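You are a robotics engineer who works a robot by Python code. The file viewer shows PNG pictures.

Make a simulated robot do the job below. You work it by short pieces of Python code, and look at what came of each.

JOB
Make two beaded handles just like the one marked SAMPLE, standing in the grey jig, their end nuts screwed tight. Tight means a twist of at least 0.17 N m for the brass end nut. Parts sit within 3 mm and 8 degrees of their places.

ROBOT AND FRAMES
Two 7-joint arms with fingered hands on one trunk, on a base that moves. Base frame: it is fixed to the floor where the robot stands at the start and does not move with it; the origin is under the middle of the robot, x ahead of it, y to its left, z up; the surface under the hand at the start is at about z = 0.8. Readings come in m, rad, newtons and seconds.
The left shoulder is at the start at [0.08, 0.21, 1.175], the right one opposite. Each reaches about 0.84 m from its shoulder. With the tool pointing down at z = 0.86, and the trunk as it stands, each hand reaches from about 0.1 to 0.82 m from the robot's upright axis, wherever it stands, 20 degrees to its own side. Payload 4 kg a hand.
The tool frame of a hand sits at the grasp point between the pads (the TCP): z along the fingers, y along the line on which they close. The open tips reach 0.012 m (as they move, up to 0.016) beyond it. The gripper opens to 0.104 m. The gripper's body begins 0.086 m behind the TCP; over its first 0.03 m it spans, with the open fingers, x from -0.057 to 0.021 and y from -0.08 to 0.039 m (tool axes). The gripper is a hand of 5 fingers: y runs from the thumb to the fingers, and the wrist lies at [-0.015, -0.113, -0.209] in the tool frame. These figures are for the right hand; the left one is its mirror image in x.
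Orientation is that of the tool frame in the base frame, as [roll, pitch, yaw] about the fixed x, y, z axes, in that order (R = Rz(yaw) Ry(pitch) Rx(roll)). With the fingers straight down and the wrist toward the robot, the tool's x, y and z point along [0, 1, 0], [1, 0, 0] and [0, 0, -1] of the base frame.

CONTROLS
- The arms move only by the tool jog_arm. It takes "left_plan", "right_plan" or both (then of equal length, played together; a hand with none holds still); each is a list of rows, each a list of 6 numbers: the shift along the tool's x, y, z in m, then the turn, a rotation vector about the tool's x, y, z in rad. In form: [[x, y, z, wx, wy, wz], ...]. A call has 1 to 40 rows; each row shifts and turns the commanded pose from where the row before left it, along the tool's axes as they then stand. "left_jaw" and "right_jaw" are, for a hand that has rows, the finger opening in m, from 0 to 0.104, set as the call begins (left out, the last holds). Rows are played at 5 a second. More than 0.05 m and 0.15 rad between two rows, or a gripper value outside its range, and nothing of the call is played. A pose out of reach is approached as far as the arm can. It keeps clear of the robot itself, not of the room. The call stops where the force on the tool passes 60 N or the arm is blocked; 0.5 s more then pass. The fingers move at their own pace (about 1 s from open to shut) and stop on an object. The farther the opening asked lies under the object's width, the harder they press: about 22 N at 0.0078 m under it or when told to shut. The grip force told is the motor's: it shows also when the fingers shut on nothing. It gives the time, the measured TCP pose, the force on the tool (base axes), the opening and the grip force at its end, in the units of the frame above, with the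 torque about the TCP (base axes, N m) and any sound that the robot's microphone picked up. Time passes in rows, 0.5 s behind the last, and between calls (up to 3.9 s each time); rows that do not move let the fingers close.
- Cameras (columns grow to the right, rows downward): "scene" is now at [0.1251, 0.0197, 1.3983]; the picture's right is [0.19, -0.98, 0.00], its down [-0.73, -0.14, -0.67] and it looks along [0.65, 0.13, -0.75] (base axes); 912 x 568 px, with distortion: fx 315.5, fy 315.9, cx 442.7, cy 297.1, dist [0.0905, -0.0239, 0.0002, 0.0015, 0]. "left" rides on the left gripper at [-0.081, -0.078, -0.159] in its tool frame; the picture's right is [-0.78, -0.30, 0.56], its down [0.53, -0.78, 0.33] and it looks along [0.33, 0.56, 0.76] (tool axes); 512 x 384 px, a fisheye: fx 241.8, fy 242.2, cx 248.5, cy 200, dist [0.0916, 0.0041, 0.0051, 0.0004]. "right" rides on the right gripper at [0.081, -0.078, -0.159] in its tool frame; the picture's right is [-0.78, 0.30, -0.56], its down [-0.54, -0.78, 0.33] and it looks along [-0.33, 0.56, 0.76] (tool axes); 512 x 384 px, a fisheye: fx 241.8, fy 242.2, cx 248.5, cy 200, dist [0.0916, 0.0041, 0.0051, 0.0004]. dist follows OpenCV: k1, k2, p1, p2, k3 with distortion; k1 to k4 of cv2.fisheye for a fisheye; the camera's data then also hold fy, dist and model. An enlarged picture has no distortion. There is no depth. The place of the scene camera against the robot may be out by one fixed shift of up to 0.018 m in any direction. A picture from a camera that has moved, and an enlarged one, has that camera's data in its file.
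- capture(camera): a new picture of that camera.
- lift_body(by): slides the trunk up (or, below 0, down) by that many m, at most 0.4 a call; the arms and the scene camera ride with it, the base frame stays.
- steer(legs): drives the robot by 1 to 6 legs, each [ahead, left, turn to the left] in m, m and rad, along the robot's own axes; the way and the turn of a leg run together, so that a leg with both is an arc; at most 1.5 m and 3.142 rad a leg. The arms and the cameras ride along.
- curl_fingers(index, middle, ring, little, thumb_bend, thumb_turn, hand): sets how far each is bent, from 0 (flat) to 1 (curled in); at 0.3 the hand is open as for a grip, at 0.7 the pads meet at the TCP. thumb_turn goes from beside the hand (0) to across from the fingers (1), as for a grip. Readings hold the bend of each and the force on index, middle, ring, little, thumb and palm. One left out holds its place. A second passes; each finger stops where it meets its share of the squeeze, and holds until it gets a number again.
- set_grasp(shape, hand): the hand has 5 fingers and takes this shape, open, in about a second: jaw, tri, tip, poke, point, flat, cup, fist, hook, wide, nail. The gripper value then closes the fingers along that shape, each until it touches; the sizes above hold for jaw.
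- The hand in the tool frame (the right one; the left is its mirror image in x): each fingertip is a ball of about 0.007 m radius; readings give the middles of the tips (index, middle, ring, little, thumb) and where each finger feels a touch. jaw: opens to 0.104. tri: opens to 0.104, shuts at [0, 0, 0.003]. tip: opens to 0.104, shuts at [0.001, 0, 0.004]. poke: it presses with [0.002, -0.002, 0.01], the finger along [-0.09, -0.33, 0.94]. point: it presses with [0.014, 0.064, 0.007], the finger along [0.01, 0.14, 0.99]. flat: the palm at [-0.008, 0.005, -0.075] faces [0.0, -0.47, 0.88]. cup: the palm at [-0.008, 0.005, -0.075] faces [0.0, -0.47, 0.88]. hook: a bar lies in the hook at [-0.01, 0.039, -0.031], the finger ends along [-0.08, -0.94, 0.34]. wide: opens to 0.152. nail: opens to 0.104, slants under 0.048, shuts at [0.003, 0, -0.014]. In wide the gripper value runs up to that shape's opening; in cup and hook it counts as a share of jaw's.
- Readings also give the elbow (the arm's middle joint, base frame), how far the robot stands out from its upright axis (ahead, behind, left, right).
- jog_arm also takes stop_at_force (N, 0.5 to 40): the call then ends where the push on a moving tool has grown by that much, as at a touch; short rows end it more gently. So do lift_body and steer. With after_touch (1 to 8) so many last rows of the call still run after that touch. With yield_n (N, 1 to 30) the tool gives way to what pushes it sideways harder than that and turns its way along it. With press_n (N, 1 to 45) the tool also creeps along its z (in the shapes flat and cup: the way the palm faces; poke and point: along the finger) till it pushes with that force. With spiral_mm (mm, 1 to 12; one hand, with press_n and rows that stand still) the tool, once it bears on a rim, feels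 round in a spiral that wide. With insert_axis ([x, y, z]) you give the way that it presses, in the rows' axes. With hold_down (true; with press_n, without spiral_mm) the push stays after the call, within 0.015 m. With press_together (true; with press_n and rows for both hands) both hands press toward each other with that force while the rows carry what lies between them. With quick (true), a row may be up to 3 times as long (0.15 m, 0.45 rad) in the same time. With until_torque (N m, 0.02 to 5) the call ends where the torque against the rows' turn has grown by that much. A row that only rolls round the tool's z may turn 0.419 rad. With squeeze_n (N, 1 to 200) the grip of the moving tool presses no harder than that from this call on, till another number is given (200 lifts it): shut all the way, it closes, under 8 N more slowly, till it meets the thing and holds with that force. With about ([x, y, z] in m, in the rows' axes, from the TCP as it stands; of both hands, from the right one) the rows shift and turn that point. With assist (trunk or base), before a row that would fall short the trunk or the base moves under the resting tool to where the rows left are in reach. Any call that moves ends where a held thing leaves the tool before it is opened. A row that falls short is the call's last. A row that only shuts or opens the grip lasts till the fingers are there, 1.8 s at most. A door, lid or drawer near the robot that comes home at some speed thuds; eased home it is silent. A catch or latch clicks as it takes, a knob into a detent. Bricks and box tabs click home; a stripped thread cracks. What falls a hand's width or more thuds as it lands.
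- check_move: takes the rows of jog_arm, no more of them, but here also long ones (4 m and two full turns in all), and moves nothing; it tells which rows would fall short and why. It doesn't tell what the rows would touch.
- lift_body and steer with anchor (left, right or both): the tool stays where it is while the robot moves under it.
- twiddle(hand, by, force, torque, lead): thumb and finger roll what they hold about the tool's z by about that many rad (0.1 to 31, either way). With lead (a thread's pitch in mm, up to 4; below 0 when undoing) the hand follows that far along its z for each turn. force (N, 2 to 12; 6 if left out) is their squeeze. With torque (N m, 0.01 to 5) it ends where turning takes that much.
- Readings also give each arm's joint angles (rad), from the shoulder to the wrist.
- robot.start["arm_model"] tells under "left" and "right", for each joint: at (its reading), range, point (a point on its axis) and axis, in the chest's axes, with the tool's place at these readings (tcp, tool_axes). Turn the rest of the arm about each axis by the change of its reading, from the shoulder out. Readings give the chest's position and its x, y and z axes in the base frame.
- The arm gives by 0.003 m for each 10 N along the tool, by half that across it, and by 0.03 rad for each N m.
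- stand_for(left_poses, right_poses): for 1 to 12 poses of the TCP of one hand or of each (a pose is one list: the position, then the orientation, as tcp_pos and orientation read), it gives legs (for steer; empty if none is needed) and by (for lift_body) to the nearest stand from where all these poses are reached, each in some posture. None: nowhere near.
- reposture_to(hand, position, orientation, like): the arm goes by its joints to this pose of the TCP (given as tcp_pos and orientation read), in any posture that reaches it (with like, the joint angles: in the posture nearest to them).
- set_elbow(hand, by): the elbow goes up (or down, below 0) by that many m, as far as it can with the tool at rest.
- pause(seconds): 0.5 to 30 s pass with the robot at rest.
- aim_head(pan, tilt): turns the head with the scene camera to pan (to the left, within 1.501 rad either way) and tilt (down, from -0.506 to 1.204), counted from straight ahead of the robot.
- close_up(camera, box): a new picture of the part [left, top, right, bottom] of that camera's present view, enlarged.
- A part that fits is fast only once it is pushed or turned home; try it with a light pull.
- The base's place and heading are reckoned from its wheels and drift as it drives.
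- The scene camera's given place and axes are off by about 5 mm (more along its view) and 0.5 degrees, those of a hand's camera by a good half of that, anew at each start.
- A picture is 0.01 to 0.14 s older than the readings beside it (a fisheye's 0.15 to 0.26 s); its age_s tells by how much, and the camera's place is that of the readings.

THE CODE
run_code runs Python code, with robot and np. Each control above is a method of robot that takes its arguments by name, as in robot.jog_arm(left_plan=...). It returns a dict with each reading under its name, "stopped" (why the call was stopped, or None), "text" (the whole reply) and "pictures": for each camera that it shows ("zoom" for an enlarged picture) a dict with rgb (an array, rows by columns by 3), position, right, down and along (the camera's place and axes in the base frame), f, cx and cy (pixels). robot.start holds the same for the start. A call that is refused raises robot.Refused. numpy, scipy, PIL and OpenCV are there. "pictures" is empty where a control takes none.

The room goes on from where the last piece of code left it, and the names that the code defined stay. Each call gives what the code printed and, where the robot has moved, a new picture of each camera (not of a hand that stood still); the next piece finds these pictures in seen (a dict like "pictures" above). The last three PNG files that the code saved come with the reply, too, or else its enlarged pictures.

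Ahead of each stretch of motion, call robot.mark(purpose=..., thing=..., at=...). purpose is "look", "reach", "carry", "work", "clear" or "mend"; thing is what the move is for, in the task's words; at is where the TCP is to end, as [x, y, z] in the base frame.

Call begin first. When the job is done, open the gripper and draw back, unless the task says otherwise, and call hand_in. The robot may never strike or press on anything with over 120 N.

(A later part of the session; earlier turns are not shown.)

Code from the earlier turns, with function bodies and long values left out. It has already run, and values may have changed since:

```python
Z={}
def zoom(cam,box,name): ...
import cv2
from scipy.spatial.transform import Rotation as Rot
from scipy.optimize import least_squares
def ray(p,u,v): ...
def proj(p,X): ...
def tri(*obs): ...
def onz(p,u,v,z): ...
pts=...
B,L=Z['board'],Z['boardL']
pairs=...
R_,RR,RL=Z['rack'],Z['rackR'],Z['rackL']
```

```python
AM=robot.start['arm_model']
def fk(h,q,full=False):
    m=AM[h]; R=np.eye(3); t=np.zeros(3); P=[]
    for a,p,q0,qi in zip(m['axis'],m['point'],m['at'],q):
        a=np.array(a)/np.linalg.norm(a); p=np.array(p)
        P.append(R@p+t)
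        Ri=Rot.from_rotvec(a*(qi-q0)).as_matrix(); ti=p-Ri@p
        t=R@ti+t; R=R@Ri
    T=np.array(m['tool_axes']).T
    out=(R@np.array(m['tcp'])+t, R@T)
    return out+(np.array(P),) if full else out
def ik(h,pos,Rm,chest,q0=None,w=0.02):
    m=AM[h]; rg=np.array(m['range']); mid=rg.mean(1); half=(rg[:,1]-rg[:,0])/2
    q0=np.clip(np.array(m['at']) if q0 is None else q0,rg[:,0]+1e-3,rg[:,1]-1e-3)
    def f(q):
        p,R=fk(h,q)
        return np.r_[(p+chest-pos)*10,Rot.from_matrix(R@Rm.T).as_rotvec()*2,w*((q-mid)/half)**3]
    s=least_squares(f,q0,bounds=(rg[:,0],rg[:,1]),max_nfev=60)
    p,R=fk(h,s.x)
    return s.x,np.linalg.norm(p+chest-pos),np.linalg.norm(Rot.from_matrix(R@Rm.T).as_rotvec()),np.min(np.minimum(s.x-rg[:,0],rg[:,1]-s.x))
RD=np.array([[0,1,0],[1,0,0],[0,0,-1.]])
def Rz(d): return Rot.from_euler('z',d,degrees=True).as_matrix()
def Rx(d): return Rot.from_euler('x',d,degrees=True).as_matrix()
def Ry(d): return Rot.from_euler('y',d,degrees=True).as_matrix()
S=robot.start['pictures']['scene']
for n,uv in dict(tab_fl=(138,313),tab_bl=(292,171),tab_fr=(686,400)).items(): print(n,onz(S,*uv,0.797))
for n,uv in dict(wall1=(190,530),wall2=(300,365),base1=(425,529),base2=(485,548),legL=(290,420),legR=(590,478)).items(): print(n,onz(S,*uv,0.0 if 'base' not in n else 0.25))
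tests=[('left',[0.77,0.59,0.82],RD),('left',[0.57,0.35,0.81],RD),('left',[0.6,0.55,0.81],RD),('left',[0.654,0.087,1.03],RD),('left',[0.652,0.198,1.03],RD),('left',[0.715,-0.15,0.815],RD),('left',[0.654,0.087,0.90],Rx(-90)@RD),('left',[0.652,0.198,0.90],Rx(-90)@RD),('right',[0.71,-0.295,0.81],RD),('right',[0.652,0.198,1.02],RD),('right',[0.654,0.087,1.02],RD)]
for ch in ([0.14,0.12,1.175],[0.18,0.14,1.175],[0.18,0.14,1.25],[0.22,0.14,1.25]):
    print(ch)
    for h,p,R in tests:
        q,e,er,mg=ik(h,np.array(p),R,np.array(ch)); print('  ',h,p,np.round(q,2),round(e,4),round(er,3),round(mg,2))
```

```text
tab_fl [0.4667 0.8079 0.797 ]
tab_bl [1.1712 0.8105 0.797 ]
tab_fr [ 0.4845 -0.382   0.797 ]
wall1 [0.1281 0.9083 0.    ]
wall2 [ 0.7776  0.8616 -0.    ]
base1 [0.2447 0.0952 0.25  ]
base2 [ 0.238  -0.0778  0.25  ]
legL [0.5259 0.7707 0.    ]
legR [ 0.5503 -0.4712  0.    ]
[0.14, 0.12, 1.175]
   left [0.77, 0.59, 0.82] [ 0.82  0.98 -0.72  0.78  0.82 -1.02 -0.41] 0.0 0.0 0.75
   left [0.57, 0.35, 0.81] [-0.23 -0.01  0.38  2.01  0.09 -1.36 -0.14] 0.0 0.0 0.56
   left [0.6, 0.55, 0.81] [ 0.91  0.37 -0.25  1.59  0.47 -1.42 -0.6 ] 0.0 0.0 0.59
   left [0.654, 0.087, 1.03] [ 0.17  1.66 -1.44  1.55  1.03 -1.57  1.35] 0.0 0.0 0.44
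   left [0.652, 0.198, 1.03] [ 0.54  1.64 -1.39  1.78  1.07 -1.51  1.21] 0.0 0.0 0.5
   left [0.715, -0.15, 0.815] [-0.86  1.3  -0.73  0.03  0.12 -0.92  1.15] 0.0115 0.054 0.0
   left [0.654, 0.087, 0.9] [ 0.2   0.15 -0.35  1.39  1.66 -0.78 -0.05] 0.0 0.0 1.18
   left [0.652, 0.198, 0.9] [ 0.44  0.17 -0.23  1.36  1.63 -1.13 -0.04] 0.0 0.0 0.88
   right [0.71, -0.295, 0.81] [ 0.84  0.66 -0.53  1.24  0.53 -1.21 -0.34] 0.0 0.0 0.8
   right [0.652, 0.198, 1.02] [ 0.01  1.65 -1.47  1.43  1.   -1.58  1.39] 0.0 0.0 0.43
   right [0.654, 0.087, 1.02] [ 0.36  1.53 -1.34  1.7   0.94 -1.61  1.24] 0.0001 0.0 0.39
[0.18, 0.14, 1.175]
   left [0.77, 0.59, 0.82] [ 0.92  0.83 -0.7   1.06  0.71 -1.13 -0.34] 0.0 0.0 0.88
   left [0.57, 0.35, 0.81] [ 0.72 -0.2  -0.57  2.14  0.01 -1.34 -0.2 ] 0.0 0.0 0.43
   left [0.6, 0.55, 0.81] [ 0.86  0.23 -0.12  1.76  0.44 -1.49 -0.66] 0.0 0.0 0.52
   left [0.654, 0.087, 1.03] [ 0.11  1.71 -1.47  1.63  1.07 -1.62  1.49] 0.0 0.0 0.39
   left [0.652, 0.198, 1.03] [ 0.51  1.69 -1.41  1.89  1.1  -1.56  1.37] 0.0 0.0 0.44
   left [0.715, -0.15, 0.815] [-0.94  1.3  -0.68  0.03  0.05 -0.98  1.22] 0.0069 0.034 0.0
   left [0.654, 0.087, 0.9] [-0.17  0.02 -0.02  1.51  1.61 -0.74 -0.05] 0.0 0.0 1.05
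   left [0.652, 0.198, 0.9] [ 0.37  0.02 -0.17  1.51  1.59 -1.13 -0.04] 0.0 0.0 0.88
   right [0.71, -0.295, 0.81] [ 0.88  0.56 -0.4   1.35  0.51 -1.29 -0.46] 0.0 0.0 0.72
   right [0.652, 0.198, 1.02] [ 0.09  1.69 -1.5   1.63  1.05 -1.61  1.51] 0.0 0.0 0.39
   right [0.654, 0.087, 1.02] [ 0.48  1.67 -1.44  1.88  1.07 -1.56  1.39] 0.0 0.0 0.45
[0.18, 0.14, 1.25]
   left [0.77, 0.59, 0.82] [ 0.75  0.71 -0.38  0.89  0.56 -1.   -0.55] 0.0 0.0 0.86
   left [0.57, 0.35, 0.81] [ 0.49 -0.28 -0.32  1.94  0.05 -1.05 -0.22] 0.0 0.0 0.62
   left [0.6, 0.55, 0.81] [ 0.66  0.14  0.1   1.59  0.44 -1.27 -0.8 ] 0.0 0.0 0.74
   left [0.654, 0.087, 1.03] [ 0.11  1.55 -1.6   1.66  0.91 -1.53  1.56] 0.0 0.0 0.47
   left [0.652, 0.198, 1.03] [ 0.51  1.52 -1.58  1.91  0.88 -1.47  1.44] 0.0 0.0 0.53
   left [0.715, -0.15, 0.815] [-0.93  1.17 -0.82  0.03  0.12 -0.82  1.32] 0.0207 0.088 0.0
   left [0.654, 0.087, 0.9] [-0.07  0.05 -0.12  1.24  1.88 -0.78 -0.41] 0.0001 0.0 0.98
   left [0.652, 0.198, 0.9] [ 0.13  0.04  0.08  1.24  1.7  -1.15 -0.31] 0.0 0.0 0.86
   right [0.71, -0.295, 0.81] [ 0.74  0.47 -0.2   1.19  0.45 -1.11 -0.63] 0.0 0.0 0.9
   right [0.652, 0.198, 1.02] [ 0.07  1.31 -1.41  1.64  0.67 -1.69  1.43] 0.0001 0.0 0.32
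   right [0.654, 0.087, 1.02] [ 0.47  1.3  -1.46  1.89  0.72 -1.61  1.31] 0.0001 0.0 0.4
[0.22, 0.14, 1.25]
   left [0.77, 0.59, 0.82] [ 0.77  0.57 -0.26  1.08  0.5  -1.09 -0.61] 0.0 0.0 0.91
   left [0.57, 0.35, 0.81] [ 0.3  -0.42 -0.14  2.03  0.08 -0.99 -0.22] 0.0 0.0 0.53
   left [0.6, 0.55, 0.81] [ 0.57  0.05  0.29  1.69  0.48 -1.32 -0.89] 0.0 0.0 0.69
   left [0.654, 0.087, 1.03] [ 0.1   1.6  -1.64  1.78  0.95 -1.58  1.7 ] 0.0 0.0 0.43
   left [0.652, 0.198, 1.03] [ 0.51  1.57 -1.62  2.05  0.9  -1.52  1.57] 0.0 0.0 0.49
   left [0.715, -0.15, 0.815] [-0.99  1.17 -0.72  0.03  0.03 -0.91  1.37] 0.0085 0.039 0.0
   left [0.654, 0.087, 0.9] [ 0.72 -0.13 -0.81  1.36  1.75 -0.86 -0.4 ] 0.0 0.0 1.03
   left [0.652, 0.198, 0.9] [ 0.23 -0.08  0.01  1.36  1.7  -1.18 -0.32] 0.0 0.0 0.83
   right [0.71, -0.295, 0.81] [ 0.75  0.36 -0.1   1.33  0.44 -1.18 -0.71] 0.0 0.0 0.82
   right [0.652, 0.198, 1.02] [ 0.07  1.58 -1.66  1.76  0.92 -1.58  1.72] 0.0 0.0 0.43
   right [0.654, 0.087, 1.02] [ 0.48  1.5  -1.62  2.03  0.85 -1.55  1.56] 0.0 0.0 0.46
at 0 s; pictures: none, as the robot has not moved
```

```python
print('sample foot',tri((Z['sampleS'],441,405),(Z['sampleR3'],170,324)))
print('sample top approx',ray(Z['sampleR2'],436,78))
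Rpark=Rx(0)@np.array([[0,0,1],[1,0,0],[0,1,0.]]).T
print(np.linalg.det(Rpark))
tests=[('left',[0.77,0.59,0.82],RD),('left',[0.57,0.35,0.81],RD),('left',[0.654,0.087,1.03],RD),('left',[0.652,0.198,1.03],RD),('left',[0.715,-0.135,0.815],RD),('left',[0.654,0.087,0.89],Rx(-90)@RD),('left',[0.652,0.198,0.89],Rx(-90)@RD),('right',[0.71,-0.295,0.81],RD),('right',[0.652,0.198,1.02],RD),('right',[0.654,0.087,1.02],RD),('right',[0.68,-0.32,1.0],Rz(-10)@Rpark),('right',[0.68,-0.12,1.0],Rz(10)@Rpark)]
for ch in ([0.16,0.03,1.175],[0.19,0.05,1.175],[0.21,0.06,1.175],[0.21,0.06,1.22]):
    print(ch)
    for h,p,R in tests:
        q,e,er,mg=ik(h,np.array(p),R,np.array(ch)); print('  ',h,p,np.round(q,2),round(e,4),round(er,3),round(mg,2),'elbow',np.round(fk(h,q,True)[2][3]+ch,2))
```

```text
sample foot (array([ 0.8888, -0.0517,  0.8192]), [0.0026, 0.0026])
sample top approx (array([0.5144, 0.0532, 1.2882]), array([ 0.8159, -0.2291, -0.5308]))
1.0
[0.16, 0.03, 1.175]
   left [0.77, 0.59, 0.82] [ 0.81  1.1  -0.42  0.45  0.8  -1.02 -0.77] 0.0 0.0 0.42 elbow [0.41 0.43 1.02]
   left [0.57, 0.35, 0.81] [ 0.51  0.03  0.01  1.97  0.31 -1.43 -0.47] 0.0 0.0 0.57 elbow [0.23 0.23 0.87]
   left [0.654, 0.087, 1.03] [ 0.49  1.66 -1.41  1.81  1.08 -1.54  1.3 ] 0.0 0.0 0.46 elbow [0.49 0.4  1.2 ]
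   left [0.652, 0.198, 1.03] [ 0.87  1.6  -1.34  1.93  1.12 -1.45  1.05] 0.0 0.0 0.56 elbow [0.42 0.48 1.18]
   left [0.715, -0.135, 0.815] [-0.48  0.97 -0.78  0.83  0.06 -1.29  1.09] 0.0 0.0 0.72 elbow [0.46 0.14 0.99]
   left [0.654, 0.087, 0.89] [ 0.38  0.09 -0.22  1.41  1.63 -1.09 -0.07] 0.0 0.0 0.91 elbow [0.24 0.25 0.87]
   left [0.652, 0.198, 0.89] [ 0.83  0.23 -0.41  1.28  1.68 -1.36 -0.08] 0.0 0.0 0.64 elbow [0.27 0.28 0.88]
   right [0.71, -0.295, 0.81] [ 0.84  0.52 -0.7   1.5   0.4  -1.25 -0.09] 0.0 0.0 0.76 elbow [ 0.32 -0.29  0.91]
   right [0.652, 0.198, 1.02] [-0.29  1.62 -1.45  1.18  0.93 -1.62  1.41] 0.0 0.0 0.39 elbow [ 0.53 -0.11  1.19]
   right [0.654, 0.087, 1.02] [ 0.08  1.62 -1.43  1.56  0.97 -1.63  1.41] 0.0 0.0 0.37 elbow [ 0.53 -0.23  1.19]
   right [0.68, -0.32, 1.0] [ 1.06  0.6  -0.38  1.17  1.76 -1.46  0.16] 0.0 0.0 0.55 elbow [ 0.31 -0.32  0.92]
   right [0.68, -0.12, 1.0] [ 0.75  0.5  -0.49  1.34  1.76 -1.37  0.22] 0.0 0.0 0.64 elbow [ 0.32 -0.27  0.9 ]
[0.19, 0.05, 1.175]
   left [0.77, 0.59, 0.82] [ 0.93  0.95 -0.53  0.77  0.8  -1.11 -0.64] 0.0 0.0 0.73 elbow [0.4  0.45 0.99]
   left [0.57, 0.35, 0.81] [-0.03 -0.11  0.5   2.09  0.33 -1.4  -0.41] 0.0 0.0 0.48 elbow [0.22 0.25 0.88]
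   left [0.654, 0.087, 1.03] [ 0.43  1.7  -1.42  1.88  1.1  -1.59  1.43] 0.0 0.0 0.42 elbow [0.53 0.4  1.21]
   left [0.652, 0.198, 1.03] [ 0.85  1.64 -1.35  2.03  1.14 -1.49  1.17] 0.0 0.0 0.52 elbow [0.45 0.5  1.19]
   left [0.715, -0.135, 0.815] [-0.53  0.95 -0.78  0.87  0.03 -1.35  1.15] 0.0 0.0 0.66 elbow [0.48 0.15 0.99]
   left [0.654, 0.087, 0.89] [ 0.17 -0.02 -0.03  1.52  1.61 -1.06 -0.08] 0.0 0.0 0.94 elbow [0.24 0.26 0.88]
   left [0.652, 0.198, 0.89] [ 0.76  0.1  -0.29  1.41  1.61 -1.4  -0.07] 0.0 0.0 0.61 elbow [0.27 0.27 0.88]
   right [0.71, -0.295, 0.81] [ 0.84  0.42 -0.55  1.58  0.38 -1.31 -0.24] 0.0 0.0 0.7 elbow [ 0.33 -0.25  0.89]
   right [0.652, 0.198, 1.02] [-0.23  1.6  -1.42  1.36  0.92 -1.71  1.49] 0.0001 0.0 0.3 elbow [ 0.56 -0.11  1.18]
   right [0.654, 0.087, 1.02] [ 0.16  1.7  -1.49  1.71  1.07 -1.61  1.53] 0.0 0.0 0.39 elbow [ 0.56 -0.23  1.21]
   right [0.68, -0.32, 1.0] [ 1.15  0.59 -0.39  1.19  1.78 -1.54  0.17] 0.0 0.0 0.47 elbow [ 0.32 -0.3   0.92]
   right [0.68, -0.12, 1.0] [ 0.96  0.47 -0.66  1.42  1.82 -1.4   0.23] 0.0 0.0 0.61 elbow [ 0.33 -0.27  0.9 ]
[0.21, 0.06, 1.175]
   left [0.77, 0.59, 0.82] [ 0.95  0.87 -0.48  0.91  0.73 -1.17 -0.62] 0.0 0.0 0.83 elbow [0.41 0.45 0.97]
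   left [0.57, 0.35, 0.81] [ 0.15 -0.19  0.33  2.15  0.33 -1.38 -0.41] 0.0 0.0 0.41 elbow [0.21 0.25 0.88]
   left [0.654, 0.087, 1.03] [ 0.4   1.73 -1.43  1.92  1.13 -1.61  1.51] 0.0 0.0 0.39 elbow [0.55 0.4  1.22]
   left [0.652, 0.198, 1.03] [ 0.84  1.66 -1.35  2.09  1.15 -1.52  1.25] 0.0 0.0 0.47 elbow [0.47 0.5  1.2 ]
   left [0.715, -0.135, 0.815] [-0.55  0.94 -0.82  0.9   0.04 -1.39  1.2 ] 0.0 0.0 0.62 elbow [0.49 0.16 0.99]
   left [0.654, 0.087, 0.89] [ 0.39 -0.09 -0.26  1.58  1.59 -1.06 -0.09] 0.0 0.0 0.95 elbow [0.24 0.26 0.88]
   left [0.652, 0.198, 0.89] [ 0.56  0.02 -0.06  1.48  1.58 -1.43 -0.07] 0.0 0.0 0.58 elbow [0.28 0.26 0.88]
   right [0.71, -0.295, 0.81] [ 0.83  0.36 -0.45  1.63  0.37 -1.34 -0.32] 0.0 0.0 0.66 elbow [ 0.34 -0.22  0.89]
   right [0.652, 0.198, 1.02] [-0.19  1.68 -1.5   1.45  1.02 -1.69  1.59] 0.0 0.0 0.32 elbow [ 0.58 -0.11  1.21]
   right [0.654, 0.087, 1.02] [ 0.19  1.72 -1.49  1.8   1.09 -1.63  1.58] 0.0 0.0 0.37 elbow [ 0.57 -0.23  1.22]
   right [0.68, -0.32, 1.0] [ 1.21  0.58 -0.39  1.21  1.78 -1.59  0.17] 0.0 0.0 0.42 elbow [ 0.33 -0.29  0.91]
   right [0.68, -0.12, 1.0] [ 1.04  0.43 -0.68  1.47  1.81 -1.45  0.24] 0.0 0.0 0.56 elbow [ 0.33 -0.25  0.9 ]
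[0.21, 0.06, 1.22]
   left [0.77, 0.59, 0.82] [ 0.86  0.81 -0.28  0.81  0.62 -1.1  -0.75] 0.0 0.0 0.78 elbow [0.42 0.43 1.  ]
   left [0.57, 0.35, 0.81] [ 0.55 -0.25 -0.03  2.04  0.32 -1.23 -0.55] 0.0 0.0 0.53 elbow [0.21 0.22 0.93]
   left [0.654, 0.087, 1.03] [ 0.4   1.64 -1.54  1.95  1.   -1.56  1.56] 0.0 0.0 0.45 elbow [0.56 0.4  1.24]
   left [0.652, 0.198, 1.03] [ 0.84  1.57 -1.49  2.12  0.99 -1.45  1.29] 0.0 0.0 0.45 elbow [0.47 0.51 1.22]
   left [0.715, -0.135, 0.815] [-0.66  0.85 -0.59  0.8  -0.15 -1.26  1.17] 0.0 0.0 0.74 elbow [0.46 0.15 1.01]
   left [0.654, 0.087, 0.89] [ 0.46 -0.08 -0.32  1.42  1.67 -1.07 -0.26] 0.0 0.0 0.93 elbow [0.25 0.26 0.92]
   left [0.652, 0.198, 0.89] [ 0.61  0.03 -0.11  1.32  1.61 -1.43 -0.22] 0.0 0.0 0.58 elbow [0.28 0.26 0.92]
   right [0.71, -0.295, 0.81] [ 0.7   0.28 -0.28  1.55  0.34 -1.22 -0.42] 0.0 0.0 0.78 elbow [ 0.33 -0.2   0.93]
   right [0.652, 0.198, 1.02] [-0.19  1.62 -1.6   1.47  0.99 -1.61  1.65] 0.0 0.0 0.4 elbow [ 0.58 -0.11  1.24]
   right [0.654, 0.087, 1.02] [ 0.18  1.5  -1.49  1.81  0.88 -1.69  1.56] 0.0 0.0 0.32 elbow [ 0.58 -0.22  1.2 ]
   right [0.68, -0.32, 1.0] [ 1.2   0.55 -0.4   1.1   1.77 -1.6   0.04] 0.0 0.0 0.41 elbow [ 0.33 -0.28  0.95]
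   right [0.68, -0.12, 1.0] [ 1.04  0.38 -0.68  1.36  1.8  -1.47  0.1 ] 0.0 0.0 0.53 elbow [ 0.33 -0.24  0.94]
at 0 s; pictures: none, as the robot has not moved
```

```python
S0=dict(robot.start['pictures'])
robot.mark(purpose='reach',thing='rods and beads on the table',at=[0.563,0.407,1.065])
r=robot.steer(legs=[[0.18,0.048,0.0]])
print(r['text'])
last=r
```

```text
clock: 2.3
left_tcp_pos: [0.5648, 0.4095, 1.066]
left_orientation: [-3.141, 0.003, 1.573]
left_force: [0.0, -0.8, 0.5]
left_torque: [-0.04, -0.02, -0.03]
left_finger_gap: 0.1037
left_finger_force: 0.2
left_shape: jaw
left_bend: [0.3, 0.3, 0.3, 0.3, 0.3, 0.97]
left_finger forces: [0.0, 0.1, 0.0, 0.0, 0.0, 0.0]
left_fingertips: [[-0.005, 0.0576, 0.0027], [0.0117, 0.0588, 0.0035], [0.028, 0.0601, -0.0001], [0.0426, 0.0568, -0.0185], [0.0003, -0.0585, 0.0023]]
left_joint angles: [1.267, 1.059, -0.593, 2.086, 1.129, -2.014, 0.246]
left_elbow: [0.3251, 0.5038, 1.0141]
right_tcp_pos: [0.7739, 0.0238, 1.13]
right_orientation: [-3.14, 0.002, 1.572]
right_force: [-0.8, -0.3, -0.2]
right_torque: [0.0, -0.01, 0.04]
right_finger_gap: 0.1035
right_finger_force: 0.1
right_shape: jaw
right_bend: [0.3, 0.3, 0.3, 0.3, 0.3, 0.97]
right_finger forces: [0.0, 0.0, 0.0, 0.1, 0.0, 0.1]
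right_fingertips: [[0.0059, 0.0585, 0.0029], [-0.0107, 0.0593, 0.0034], [-0.0278, 0.0587, -0.0006], [-0.0429, 0.0566, -0.0194], [-0.0001, -0.0589, 0.0018]]
right_joint angles: [-0.033, 1.419, -0.599, 1.269, 0.414, -1.927, 0.628]
right_elbow: [0.5559, -0.1607, 1.115]
trunk travel left (down, up): [-0.55, 0.29]
robot x, y, heading: [0.1842, 0.0501, 0.006]
stands out: [0.667, 0.27, 0.526, 0.276]
chest position: [0.1849, 0.05, 1.1739]
chest axes: [[1.0, 0.0015, -0.0026], [-0.0015, 1.0, -0.0013], [0.0026, 0.0013, 1.0]]
head pan, tilt: [0.195, 0.84]
at 2 s; pictures: scene, right, left
```

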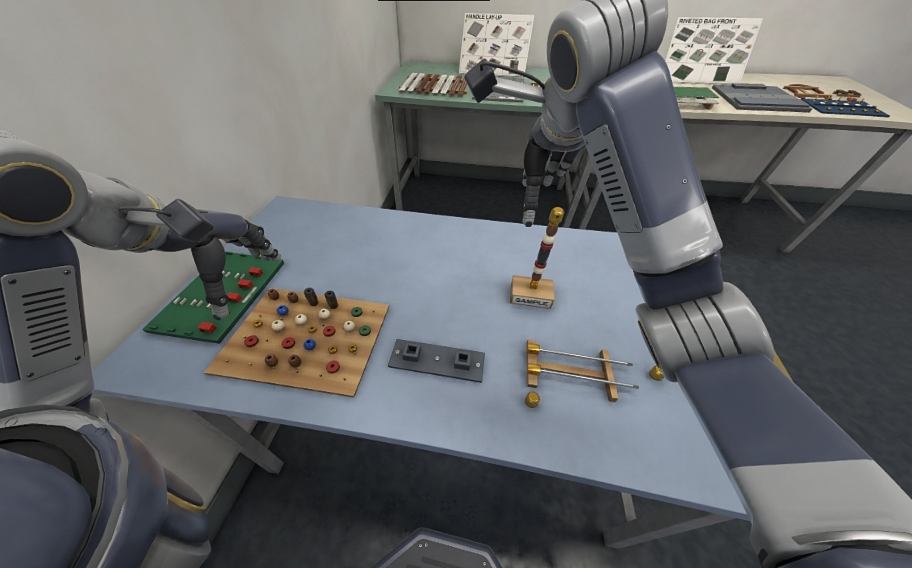

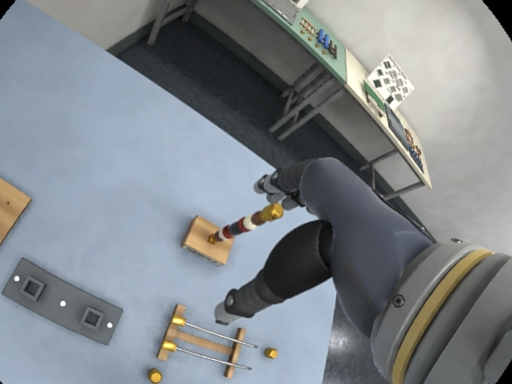

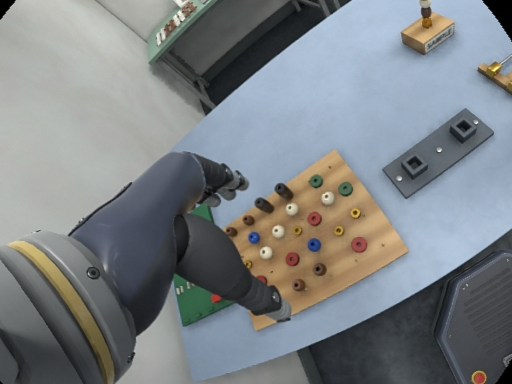

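```python
S1=dict(seen)
zoom('scene',[490,200,600,310],'sampleS1')
zoom('scene',[230,280,385,385],'boardS1')
zoom('left',[220,165,380,305],'boardL1')
```

```text
sampleS1 {'position': array([0.3072, 0.0693, 1.3983]), 'right': array([ 0.195 , -0.9808,  0.0008]), 'down': array([-0.7312, -0.1459, -0.6664]), 'along': array([ 0.6537,  0.1294, -0.7456]), 'f': 1656.7, 'cx': -70.8, 'cy': 504.1, 'age_s': 0.035, 'rgb': (572, 912, 3)}
boardS1 {'position': array([0.3072, 0.0693, 1.3983]), 'right': array([ 0.195 , -0.9808,  0.0008]), 'down': array([-0.7312, -0.1459, -0.6664]), 'along': array([ 0.6537,  0.1294, -0.7456]), 'f': 1733.3, 'cx': 1179.5, 'cy': 93.4, 'age_s': 0.035, 'rgb': (572, 912, 3)}
boardL1 {'position': array([0.4867, 0.3287, 1.224 ]), 'right': array([-0.2975, -0.7781, -0.5532]), 'down': array([-0.7784,  0.5332, -0.3314]), 'along': array([ 0.5528,  0.332 , -0.7643]), 'f': 691.7, 'cx': 85.5, 'cy': 139.9, 'age_s': 0.206, 'rgb': (512, 512, 3)}
at 2 s; pictures: sampleS1.png, boardS1.png, boardL1.png
```

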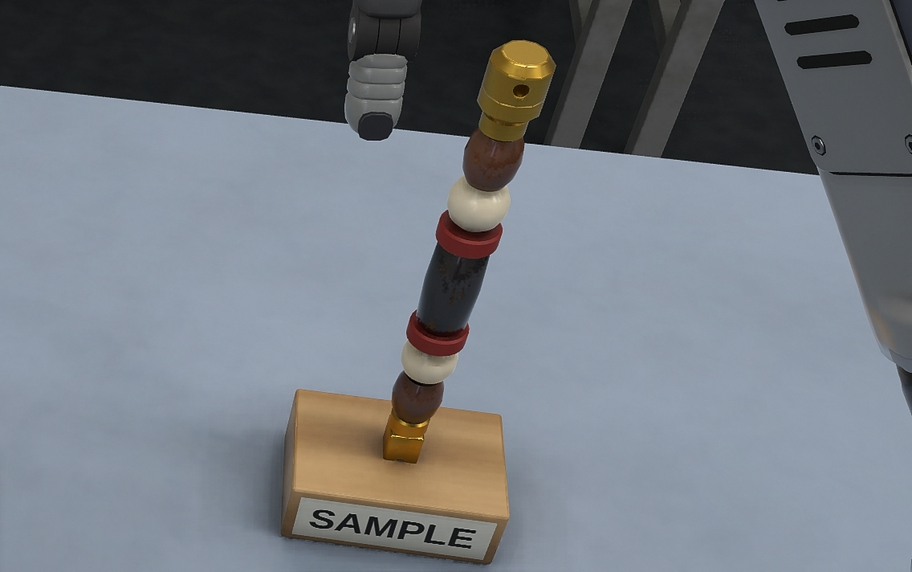

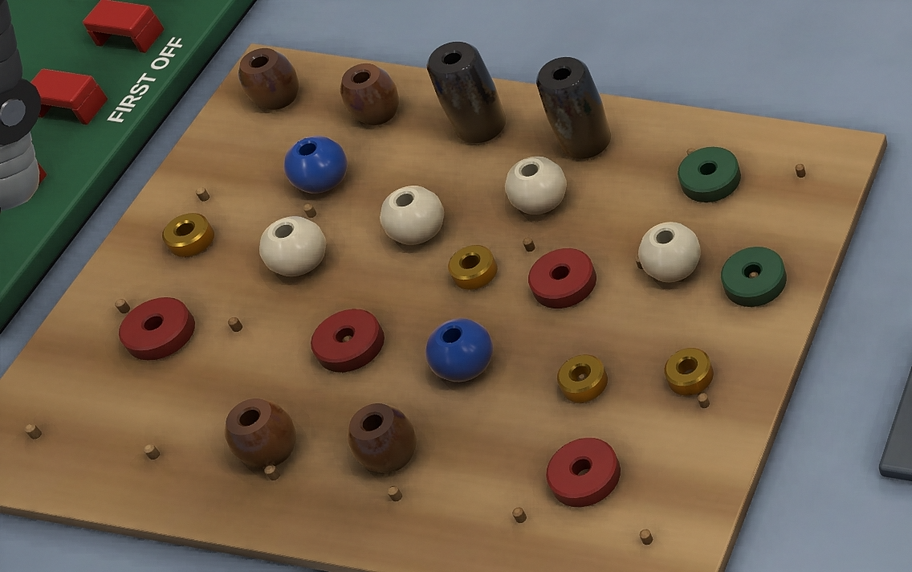

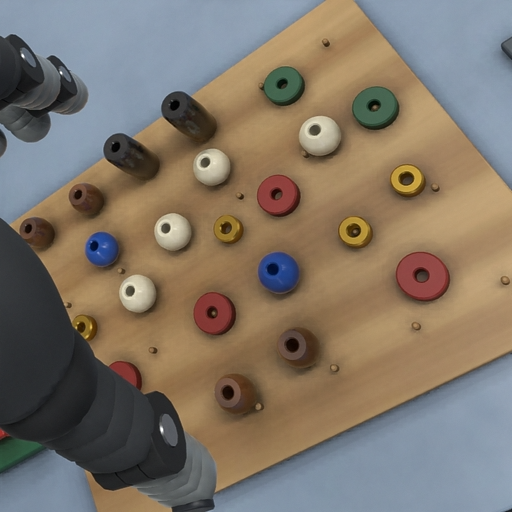

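```python
zoom('scene',[383,328,493,392],'jigS1')
zoom('left',[380,100,500,205],'jigL1')
zoom('right',[2,250,128,350],'jigR1')
```

```text
jigS1 {'position': array([0.3072, 0.0693, 1.3983]), 'right': array([ 0.195 , -0.9808,  0.0008]), 'down': array([-0.7312, -0.1459, -0.6664]), 'along': array([ 0.6537,  0.1294, -0.7456]), 'f': 2624.2, 'cx': 494.9, 'cy': -233.2, 'age_s': 0.035, 'rgb': (572, 912, 3)}
jigL1 {'position': array([0.4867, 0.3287, 1.224 ]), 'right': array([-0.2975, -0.7781, -0.5532]), 'down': array([-0.7784,  0.5332, -0.3314]), 'along': array([ 0.5528,  0.332 , -0.7643]), 'f': 565.7, 'cx': -331.6, 'cy': 415.3, 'age_s': 0.206, 'rgb': (512, 512, 3)}
jigR1 {'position': array([0.6953, 0.1041, 1.288 ]), 'right': array([ 0.3009, -0.7735,  0.5578]), 'down': array([-0.7758, -0.5386, -0.3285]), 'along': array([ 0.5545, -0.3338, -0.7623]), 'f': 504.6, 'cx': 782.3, 'cy': -37.9, 'age_s': 0.227, 'rgb': (512, 512, 3)}
at 2 s; pictures: jigS1.png, jigL1.png, jigR1.png
```

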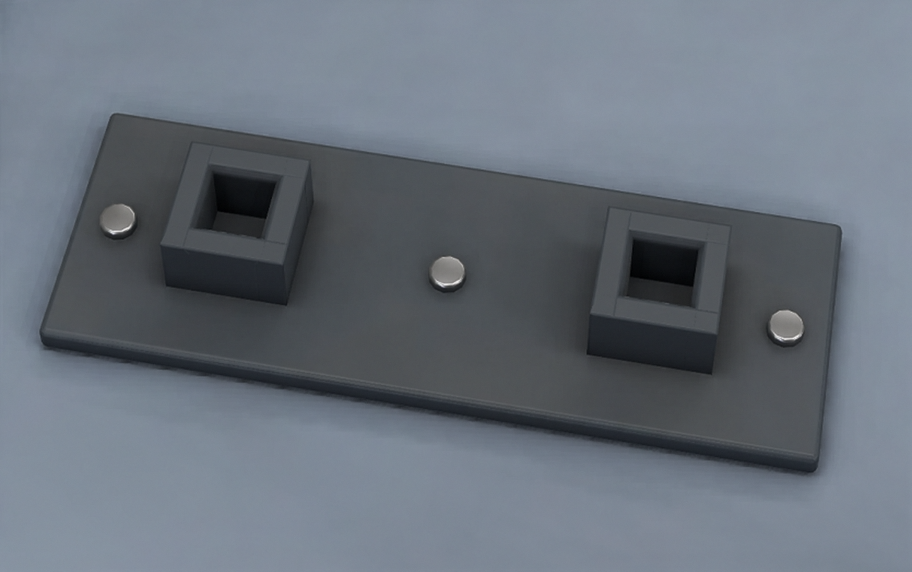

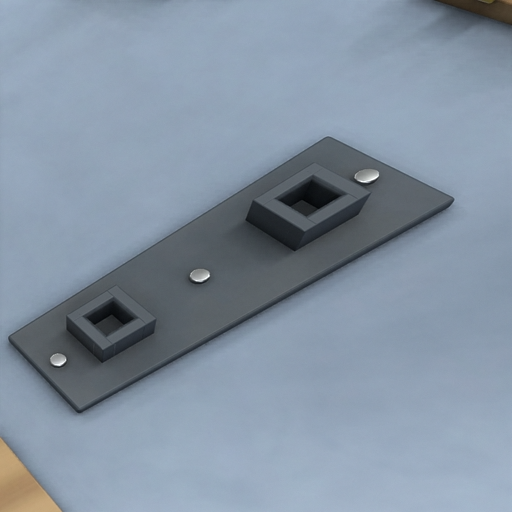

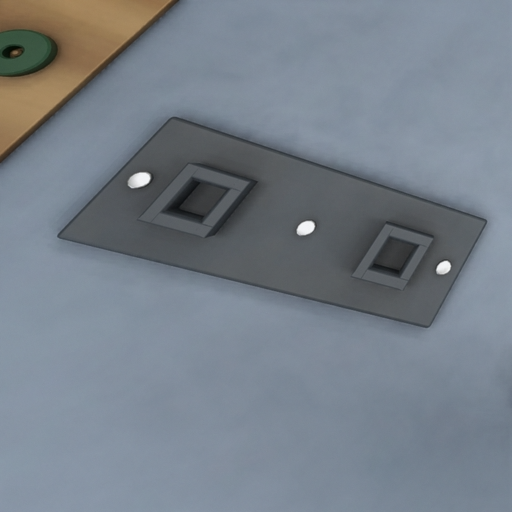

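```python
zoom('scene',[515,328,670,415],'rackS1')
zoom('right',[140,295,290,384],'rackR1')
zoom('scene',[525,200,580,255],'sampleTop')
```

```text
rackS1 {'position': array([0.3072, 0.0693, 1.3983]), 'right': array([ 0.195 , -0.9808,  0.0008]), 'down': array([-0.7312, -0.1459, -0.6664]), 'along': array([ 0.6537,  0.1294, -0.7456]), 'f': 1954.1, 'cx': -440.0, 'cy': -164.7, 'age_s': 0.035, 'rgb': (572, 912, 3)}
rackR1 {'position': array([0.6953, 0.1041, 1.288 ]), 'right': array([ 0.3009, -0.7735,  0.5578]), 'down': array([-0.7758, -0.5386, -0.3285]), 'along': array([ 0.5545, -0.3338, -0.7623]), 'f': 678.6, 'cx': 375.3, 'cy': -200.8, 'age_s': 0.227, 'rgb': (512, 512, 3)}
sampleTop {'position': array([0.3072, 0.0693, 1.3983]), 'right': array([ 0.195 , -0.9808,  0.0008]), 'down': array([-0.7312, -0.1459, -0.6664]), 'along': array([ 0.6537,  0.1294, -0.7456]), 'f': 3320.6, 'cx': -679.8, 'cy': 1006.2, 'age_s': 0.035, 'rgb': (572, 912, 3)}
at 2 s; pictures: rackS1.png, rackR1.png, sampleTop.png
```

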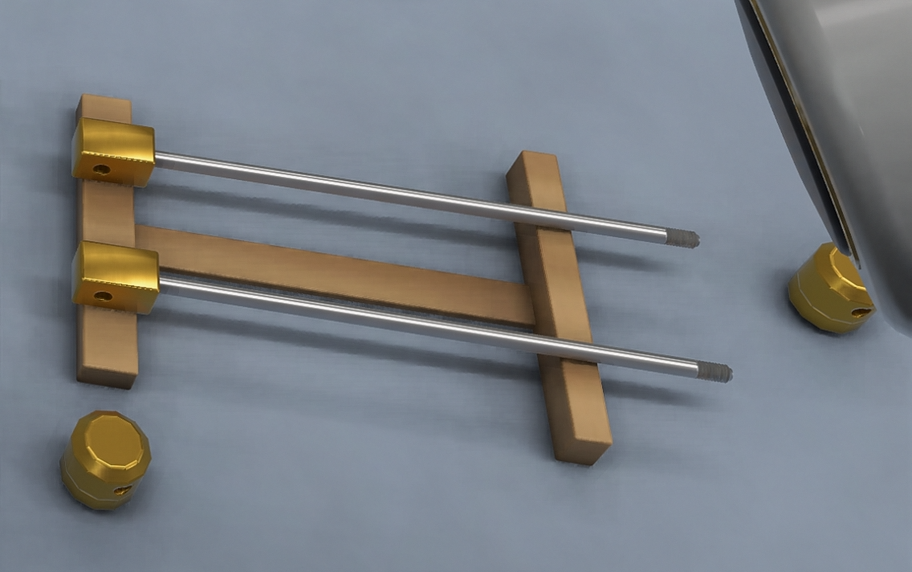

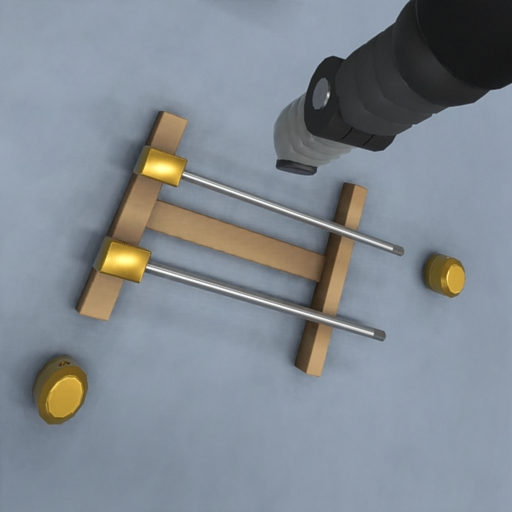

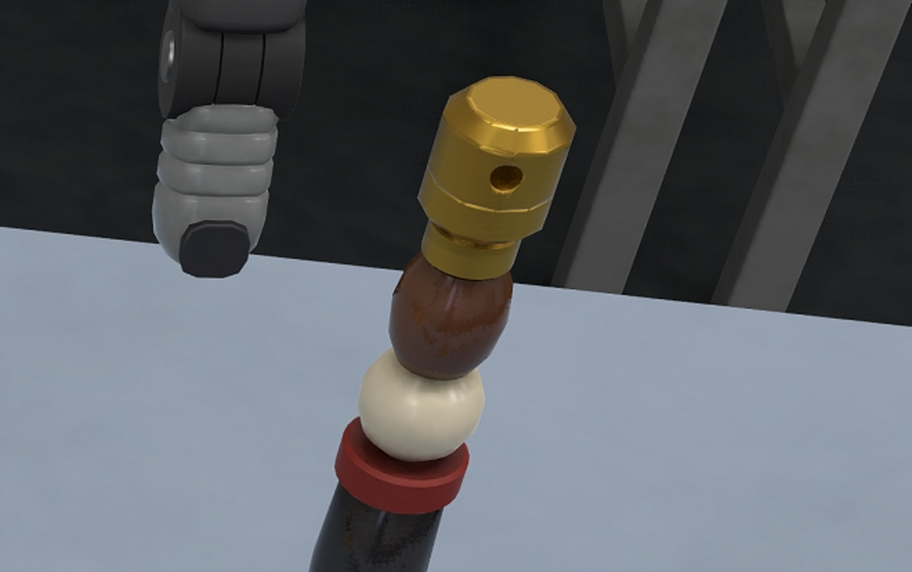

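```python
OBS=[]   # (picture, cam, shot, stand, name,u,v,sig)
def add(pn,cam,shot,d,sig=1.5,stand=1):
    for k,(u,v) in d.items(): OBS.append((pn,cam,shot,stand,k,u,v,sig))
for k,(a,b,c) in pts.items():
    if k[0]=='s':
        add('jig','scene',0,{k:a},stand=0); add('jigR','right',0,{k:b},stand=0); add('jigL','left',0,{k:c},stand=0)
sk=dict(La=((203,159),(180,155),(70,338)),Lb=((314,173),(237,186),(118,301)),Lc=((291,254),(199,223),(152,329)),Ld=((176,239),(139,196),(101,369)),Ra=((590,210),(369,251),(254,194)),Rb=((703,224),(415,275),(313,150)),Rc=((688,307),(388,314),(357,176)),Rd=((570,292),(338,291),(296,224)))
for k,(a,b,c) in sk.items():
    add('jig','scene',0,{k:a},stand=0); add('jigR','right',0,{k:b},stand=0); add('jigL','left',0,{k:c},stand=0)
for k,(a,b) in pairs.items():
    if 'corner' not in k: add('board','scene',0,{k:a},stand=0); add('boardL','left',0,{k:b},stand=0)
add('board','scene',0,dict(brown1=(308,119),brown2=(392,132),blue1=(349,181),whiteC=(429,219),whiteD=(334,239),brassD=(251,243),green2=(712,273)),stand=0)
add('rack','scene',0,dict(tipfar=(681,263),tipnear=(699,358),rootfar=(217,204),rootnear=(215,295),nut1=(168,401),nut2=(811,279)),stand=0)
add('rackR','right',0,dict(tipfar=(444,282),rootfar=(209,156),rootnear=(175,235),nut1=(97,329)),stand=0)
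add('rackL','left',0,dict(tipfar=(280,273),tipnear=(333,275),rootfar=(112,407),rootnear=(146,419),nut1=(180,443),nut2=(343,222)),sig=2,stand=0)
add('jigS1','scene',1,dict(s1=(118,218),s2=(448,271),s3=(787,325),La=(193,142),Lb=(311,161),Lc=(284,264),Ld=(161,246),Ra=(610,207),Rb=(730,226),Rc=(717,334),Rd=(590,315)))
add('jigL1','left',1,dict(s1=(58,359),s2=(200,275),s3=(367,175),La=(67,317),Lb=(117,287),Lc=(156,319),Ld=(103,350),Ra=(253,202),Rb=(321,163),Rc=(370,190),Rd=(304,232)))
add('jigR1','right',1,dict(s1=(139,180),s2=(305,228),s3=(443,268),La=(189,164),Lb=(249,181),Lc=(204,236),Ld=(140,219),Ra=(385,223),Rb=(431,237),Rc=(401,289),Rd=(353,275)))
add('boardS1','scene',1,dict(brown1=(260,62),brown2=(361,77),black1=(453,58),black2=(562,73),blue1=(308,149),whiteA=(529,170),whiteC=(405,200),whiteD=(285,231),whiteB=(665,236),green1=(708,169),green2=(753,270),brassD=(185,230),brassC=(471,262),redA=(560,272),redD=(153,322),redC=(345,334),blue=(452,335),brassB=(581,374),brassA=(688,367),brownB=(250,417),brownA=(373,423),redB=(581,467),peg1=(645,534),peg2=(800,168),peg3=(518,513),peg4=(393,491)))
add('boardL1','left',1,dict(brown1=(29,230),brown2=(79,197),black1=(115,146),black2=(174,104),blue1=(95,247),whiteA=(205,162),whiteC=(166,229),whiteD=(131,292),whiteB=(315,130),green1=(283,84),green2=(374,105),brassC=(226,228),redA=(277,193),redC=(212,312),blue=(273,269),brassB=(354,231),brassA=(407,179),brownB=(227,391),brownA=(292,345),redB=(422,275),brassD=(81,327),peg1=(505,280),peg2=(325,42),peg3=(416,326),peg4=(334,368)))
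add('rackS1','scene',1,dict(tipfar=(700,241),tipnear=(733,375),rootfar=(156,159),rootnear=(160,285),nut1=(112,441)))
add('rackR1','right',1,dict(tipfar=(404,252),tipnear=(385,337),rootfar=(184,174),rootnear=(147,267),nut1=(64,397),nut2=(455,277)))
KNOWN={}  # name -> (xyz,sigma)
def camR(p): 
    M=np.array([p['right'],p['down'],p['along']]).T
    U,_,Vt=np.linalg.svd(M); return U@Vt
def corr(p,e):
    R=camR(p); q=dict(p); q['position']=np.array(p['position'])+R@e[:3]
    R2=R@Rot.from_rotvec(e[3:]).as_matrix(); q['right'],q['down'],q['along']=R2.T
    return q
LEVEL=[['La','Lb','Lc','Ld','Ra','Rb','Rc','Rd'],['s1','s2','s3'],['redA','redB','redC','redD','green1','green2'],['brassA','brassB','brassC','brassD'],['whiteA','whiteB','whiteC','whiteD','blue','blue1'],['brownA','brownB','brown1','brown2'],['black1','black2'],['peg1','peg2','peg3','peg4'],['tipfar','tipnear','rootfar','rootnear'],['nut1','nut2']]
def BA(verbose=True):
    global MOUNT,MAP,SHOT
    names=sorted({o[4] for o in OBS}); shots=sorted({(o[1],o[2]) for o in OBS}); cams=['scene','left','right']
    X0=[]
    for n in names:
        ob=[(Z[o[0]],o[5],o[6]) for o in OBS if o[4]==n]
        X0.append(KNOWN[n][0] if n in KNOWN else (MAP[n] if n in globals().get('MAP',{}) else (tri(*ob)[0] if len(ob)>1 else onz(*ob[0],0.8))))
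    ni=np.array([names.index(o[4]) for o in OBS]); si=np.array([shots.index((o[1],o[2])) for o in OBS]); ci=np.array([cams.index(o[1]) for o in OBS]); st=np.array([o[3]==0 for o in OBS])
    Rs=np.array([camR(Z[o[0]]) for o in OBS]); Ps=np.array([Z[o[0]]['position'] for o in OBS]); F=np.array([Z[o[0]]['f'] for o in OBS]); C=np.array([[Z[o[0]]['cx'],Z[o[0]]['cy']] for o in OBS]); UV=np.array([o[5:7] for o in OBS],float); SG=np.array([o[7] for o in OBS])
    ns=len(shots)
    msig=np.array([[.009]*3+[.006]*3,[.002]*3+[.004]*3,[.002]*3+[.004]*3])
    def un(x): return x[:18].reshape(3,6),x[18:21],x[21:21+6*ns].reshape(ns,6),x[21+6*ns:].reshape(-1,3)
    def f(x):
        m,od,sh,X=un(x); W=X[ni].copy()
        W[st]=W[st]@Rz(np.degrees(od[2])).T+[od[0],od[1],0]
        e=m[ci]+sh[si]
        c=np.einsum('nji,nj->ni',Rs,W-Ps)-e[:,:3]
        c=Rot.from_rotvec(-e[:,3:]).apply(c)
        res=((C+F[:,None]*c[:,:2]/c[:,2:]-UV)/SG[:,None]).ravel()
        ex=[]
        for g in LEVEL:
            ii=[names.index(n) for n in g if n in names]; ex+=list((X[ii,2]-X[ii,2].mean())/0.0003)
        for n,(p,s) in KNOWN.items():
            if n in names: ex+=list((X[names.index(n)]-p)/s)
        return np.r_[res,(m/msig).ravel(),od/[.003,.003,.004],(sh/([.0006]*3+[.0015]*3)).ravel(),ex]
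    x0=np.r_[np.zeros(21+6*ns),np.ravel(X0)]
    s=least_squares(f,x0,loss='soft_l1',f_scale=2,x_scale=0.001)
    m,od,sh,X=un(s.x); MOUNT=dict(zip(cams,m)); MAP=dict(zip(names,X)); SHOT=dict(zip(shots,sh))
    res=s.fun[:2*len(OBS)].reshape(-1,2)
    if verbose:
        print('rms',res.std(),'od',od); print(MOUNT)
        for o,rr in zip(OBS,res):
            if np.abs(rr).max()>2.5: print('  bad',o[0],o[4],rr)
BA()
for n in MAP: print(n,MAP[n])
print(SHOT)
```

```text
rms 0.5573340334314763 od [ 0.0025 -0.0001 -0.0007]
{'scene': array([ 0.0034,  0.0043, -0.0074,  0.0029,  0.001 , -0.0131]), 'left': array([ 0.0009, -0.001 ,  0.0007, -0.0016, -0.0027,  0.0008]), 'right': array([-0.0008, -0.0004, -0.0012, -0.0007,  0.001 ,  0.0048])}
  bad jigL1 Rb [-4.0202 -0.1988]
La [0.664  0.2157 0.8202]
Lb [0.6649 0.184  0.8201]
Lc [0.6337 0.1828 0.8201]
Ld [0.6325 0.2145 0.82  ]
Ra [0.6676 0.1049 0.8201]
Rb [0.6682 0.0733 0.8204]
Rc [0.6372 0.0722 0.8202]
Rd [0.6359 0.1041 0.8201]
black1 [0.7414 0.4745 0.846 ]
black2 [0.743  0.4244 0.846 ]
blue [0.6219 0.4205 0.8215]
blue1 [0.6975 0.5275 0.8215]
brassA [0.635  0.3295 0.8091]
brassB [0.623  0.3697 0.8091]
brassC [0.6645 0.4384 0.8091]
brassD [0.6545 0.5645 0.8091]
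brown1 [0.737  0.5726 0.8252]
brown2 [0.7376 0.5233 0.8252]
brownA [0.5775 0.4288 0.8252]
brownB [0.5702 0.4756 0.8252]
green1 [0.7327 0.3606 0.8093]
green2 [0.6851 0.3214 0.8093]
nut1 [ 0.5993 -0.0563  0.8185]
nut2 [ 0.7152 -0.3013  0.8184]
peg1 [0.5644 0.318  0.8053]
peg2 [0.7448 0.3232 0.8053]
peg3 [0.5625 0.3682 0.8053]
peg4 [0.561  0.4186 0.8053]
redA [0.6672 0.3992 0.8093]
redB [0.5838 0.3513 0.8093]
redC [0.6202 0.4706 0.8093]
redD [0.609  0.5494 0.8093]
rootfar [ 0.7123 -0.071   0.8127]
rootnear [ 0.6618 -0.0725  0.8127]
s1 [0.6476 0.2328 0.8028]
s2 [0.6504 0.144  0.8028]
s3 [0.6532 0.0552 0.8028]
tipfar [ 0.7183 -0.254   0.8127]
tipnear [ 0.668  -0.2556  0.8127]
whiteA [0.7066 0.4286 0.8214]
whiteB [0.6856 0.3579 0.8215]
whiteC [0.6803 0.4728 0.8215]
whiteD [0.6548 0.5131 0.8215]
{('left', 0): array([ 0.0001, -0.0002,  0.0001,  0.0003,  0.0001,  0.0001]), ('left', 1): array([-0.    ,  0.0001, -0.0001, -0.0005, -0.0004,  0.    ]), ('right', 0): array([-0.0001,  0.    , -0.0003,  0.0001, -0.0005, -0.0004]), ('right', 1): array([ 0.    , -0.0001,  0.0002, -0.0002,  0.0007,  0.001 ]), ('scene', 0): array([ 0.    , -0.0001, -0.0002,  0.001 ,  0.0005, -0.0002]), ('scene', 1): array([ 0.    ,  0.0002,  0.0002, -0.0008, -0.0005, -0.0004])}
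at 2 s; pictures: none, as the robot has not moved
```

```python
def CP(p,cam,shot=None):
    e=MOUNT[cam]+(SHOT[(cam,shot)] if shot is not None else 0); return corr(p,e)
zoom('scene',[520,352,556,392],'headS')
zoom('scene',[447,345,481,372],'sockR')
```

```text
headS {'position': array([0.3072, 0.0693, 1.3983]), 'right': array([ 0.195 , -0.9808,  0.0008]), 'down': array([-0.7312, -0.1459, -0.6664]), 'along': array([ 0.6537,  0.1294, -0.7456]), 'f': 4575.8, 'cx': -906.2, 'cy': -784.4, 'age_s': 0.035, 'rgb': (572, 912, 3)}
sockR {'position': array([0.3072, 0.0693, 1.3983]), 'right': array([ 0.195 , -0.9808,  0.0008]), 'down': array([-0.7312, -0.1459, -0.6664]), 'along': array([ 0.6537,  0.1294, -0.7456]), 'f': 5141.4, 'cx': 110.4, 'cy': -709.1, 'age_s': 0.035, 'rgb': (572, 912, 3)}
at 2 s; pictures: headS.png, sockR.png
```

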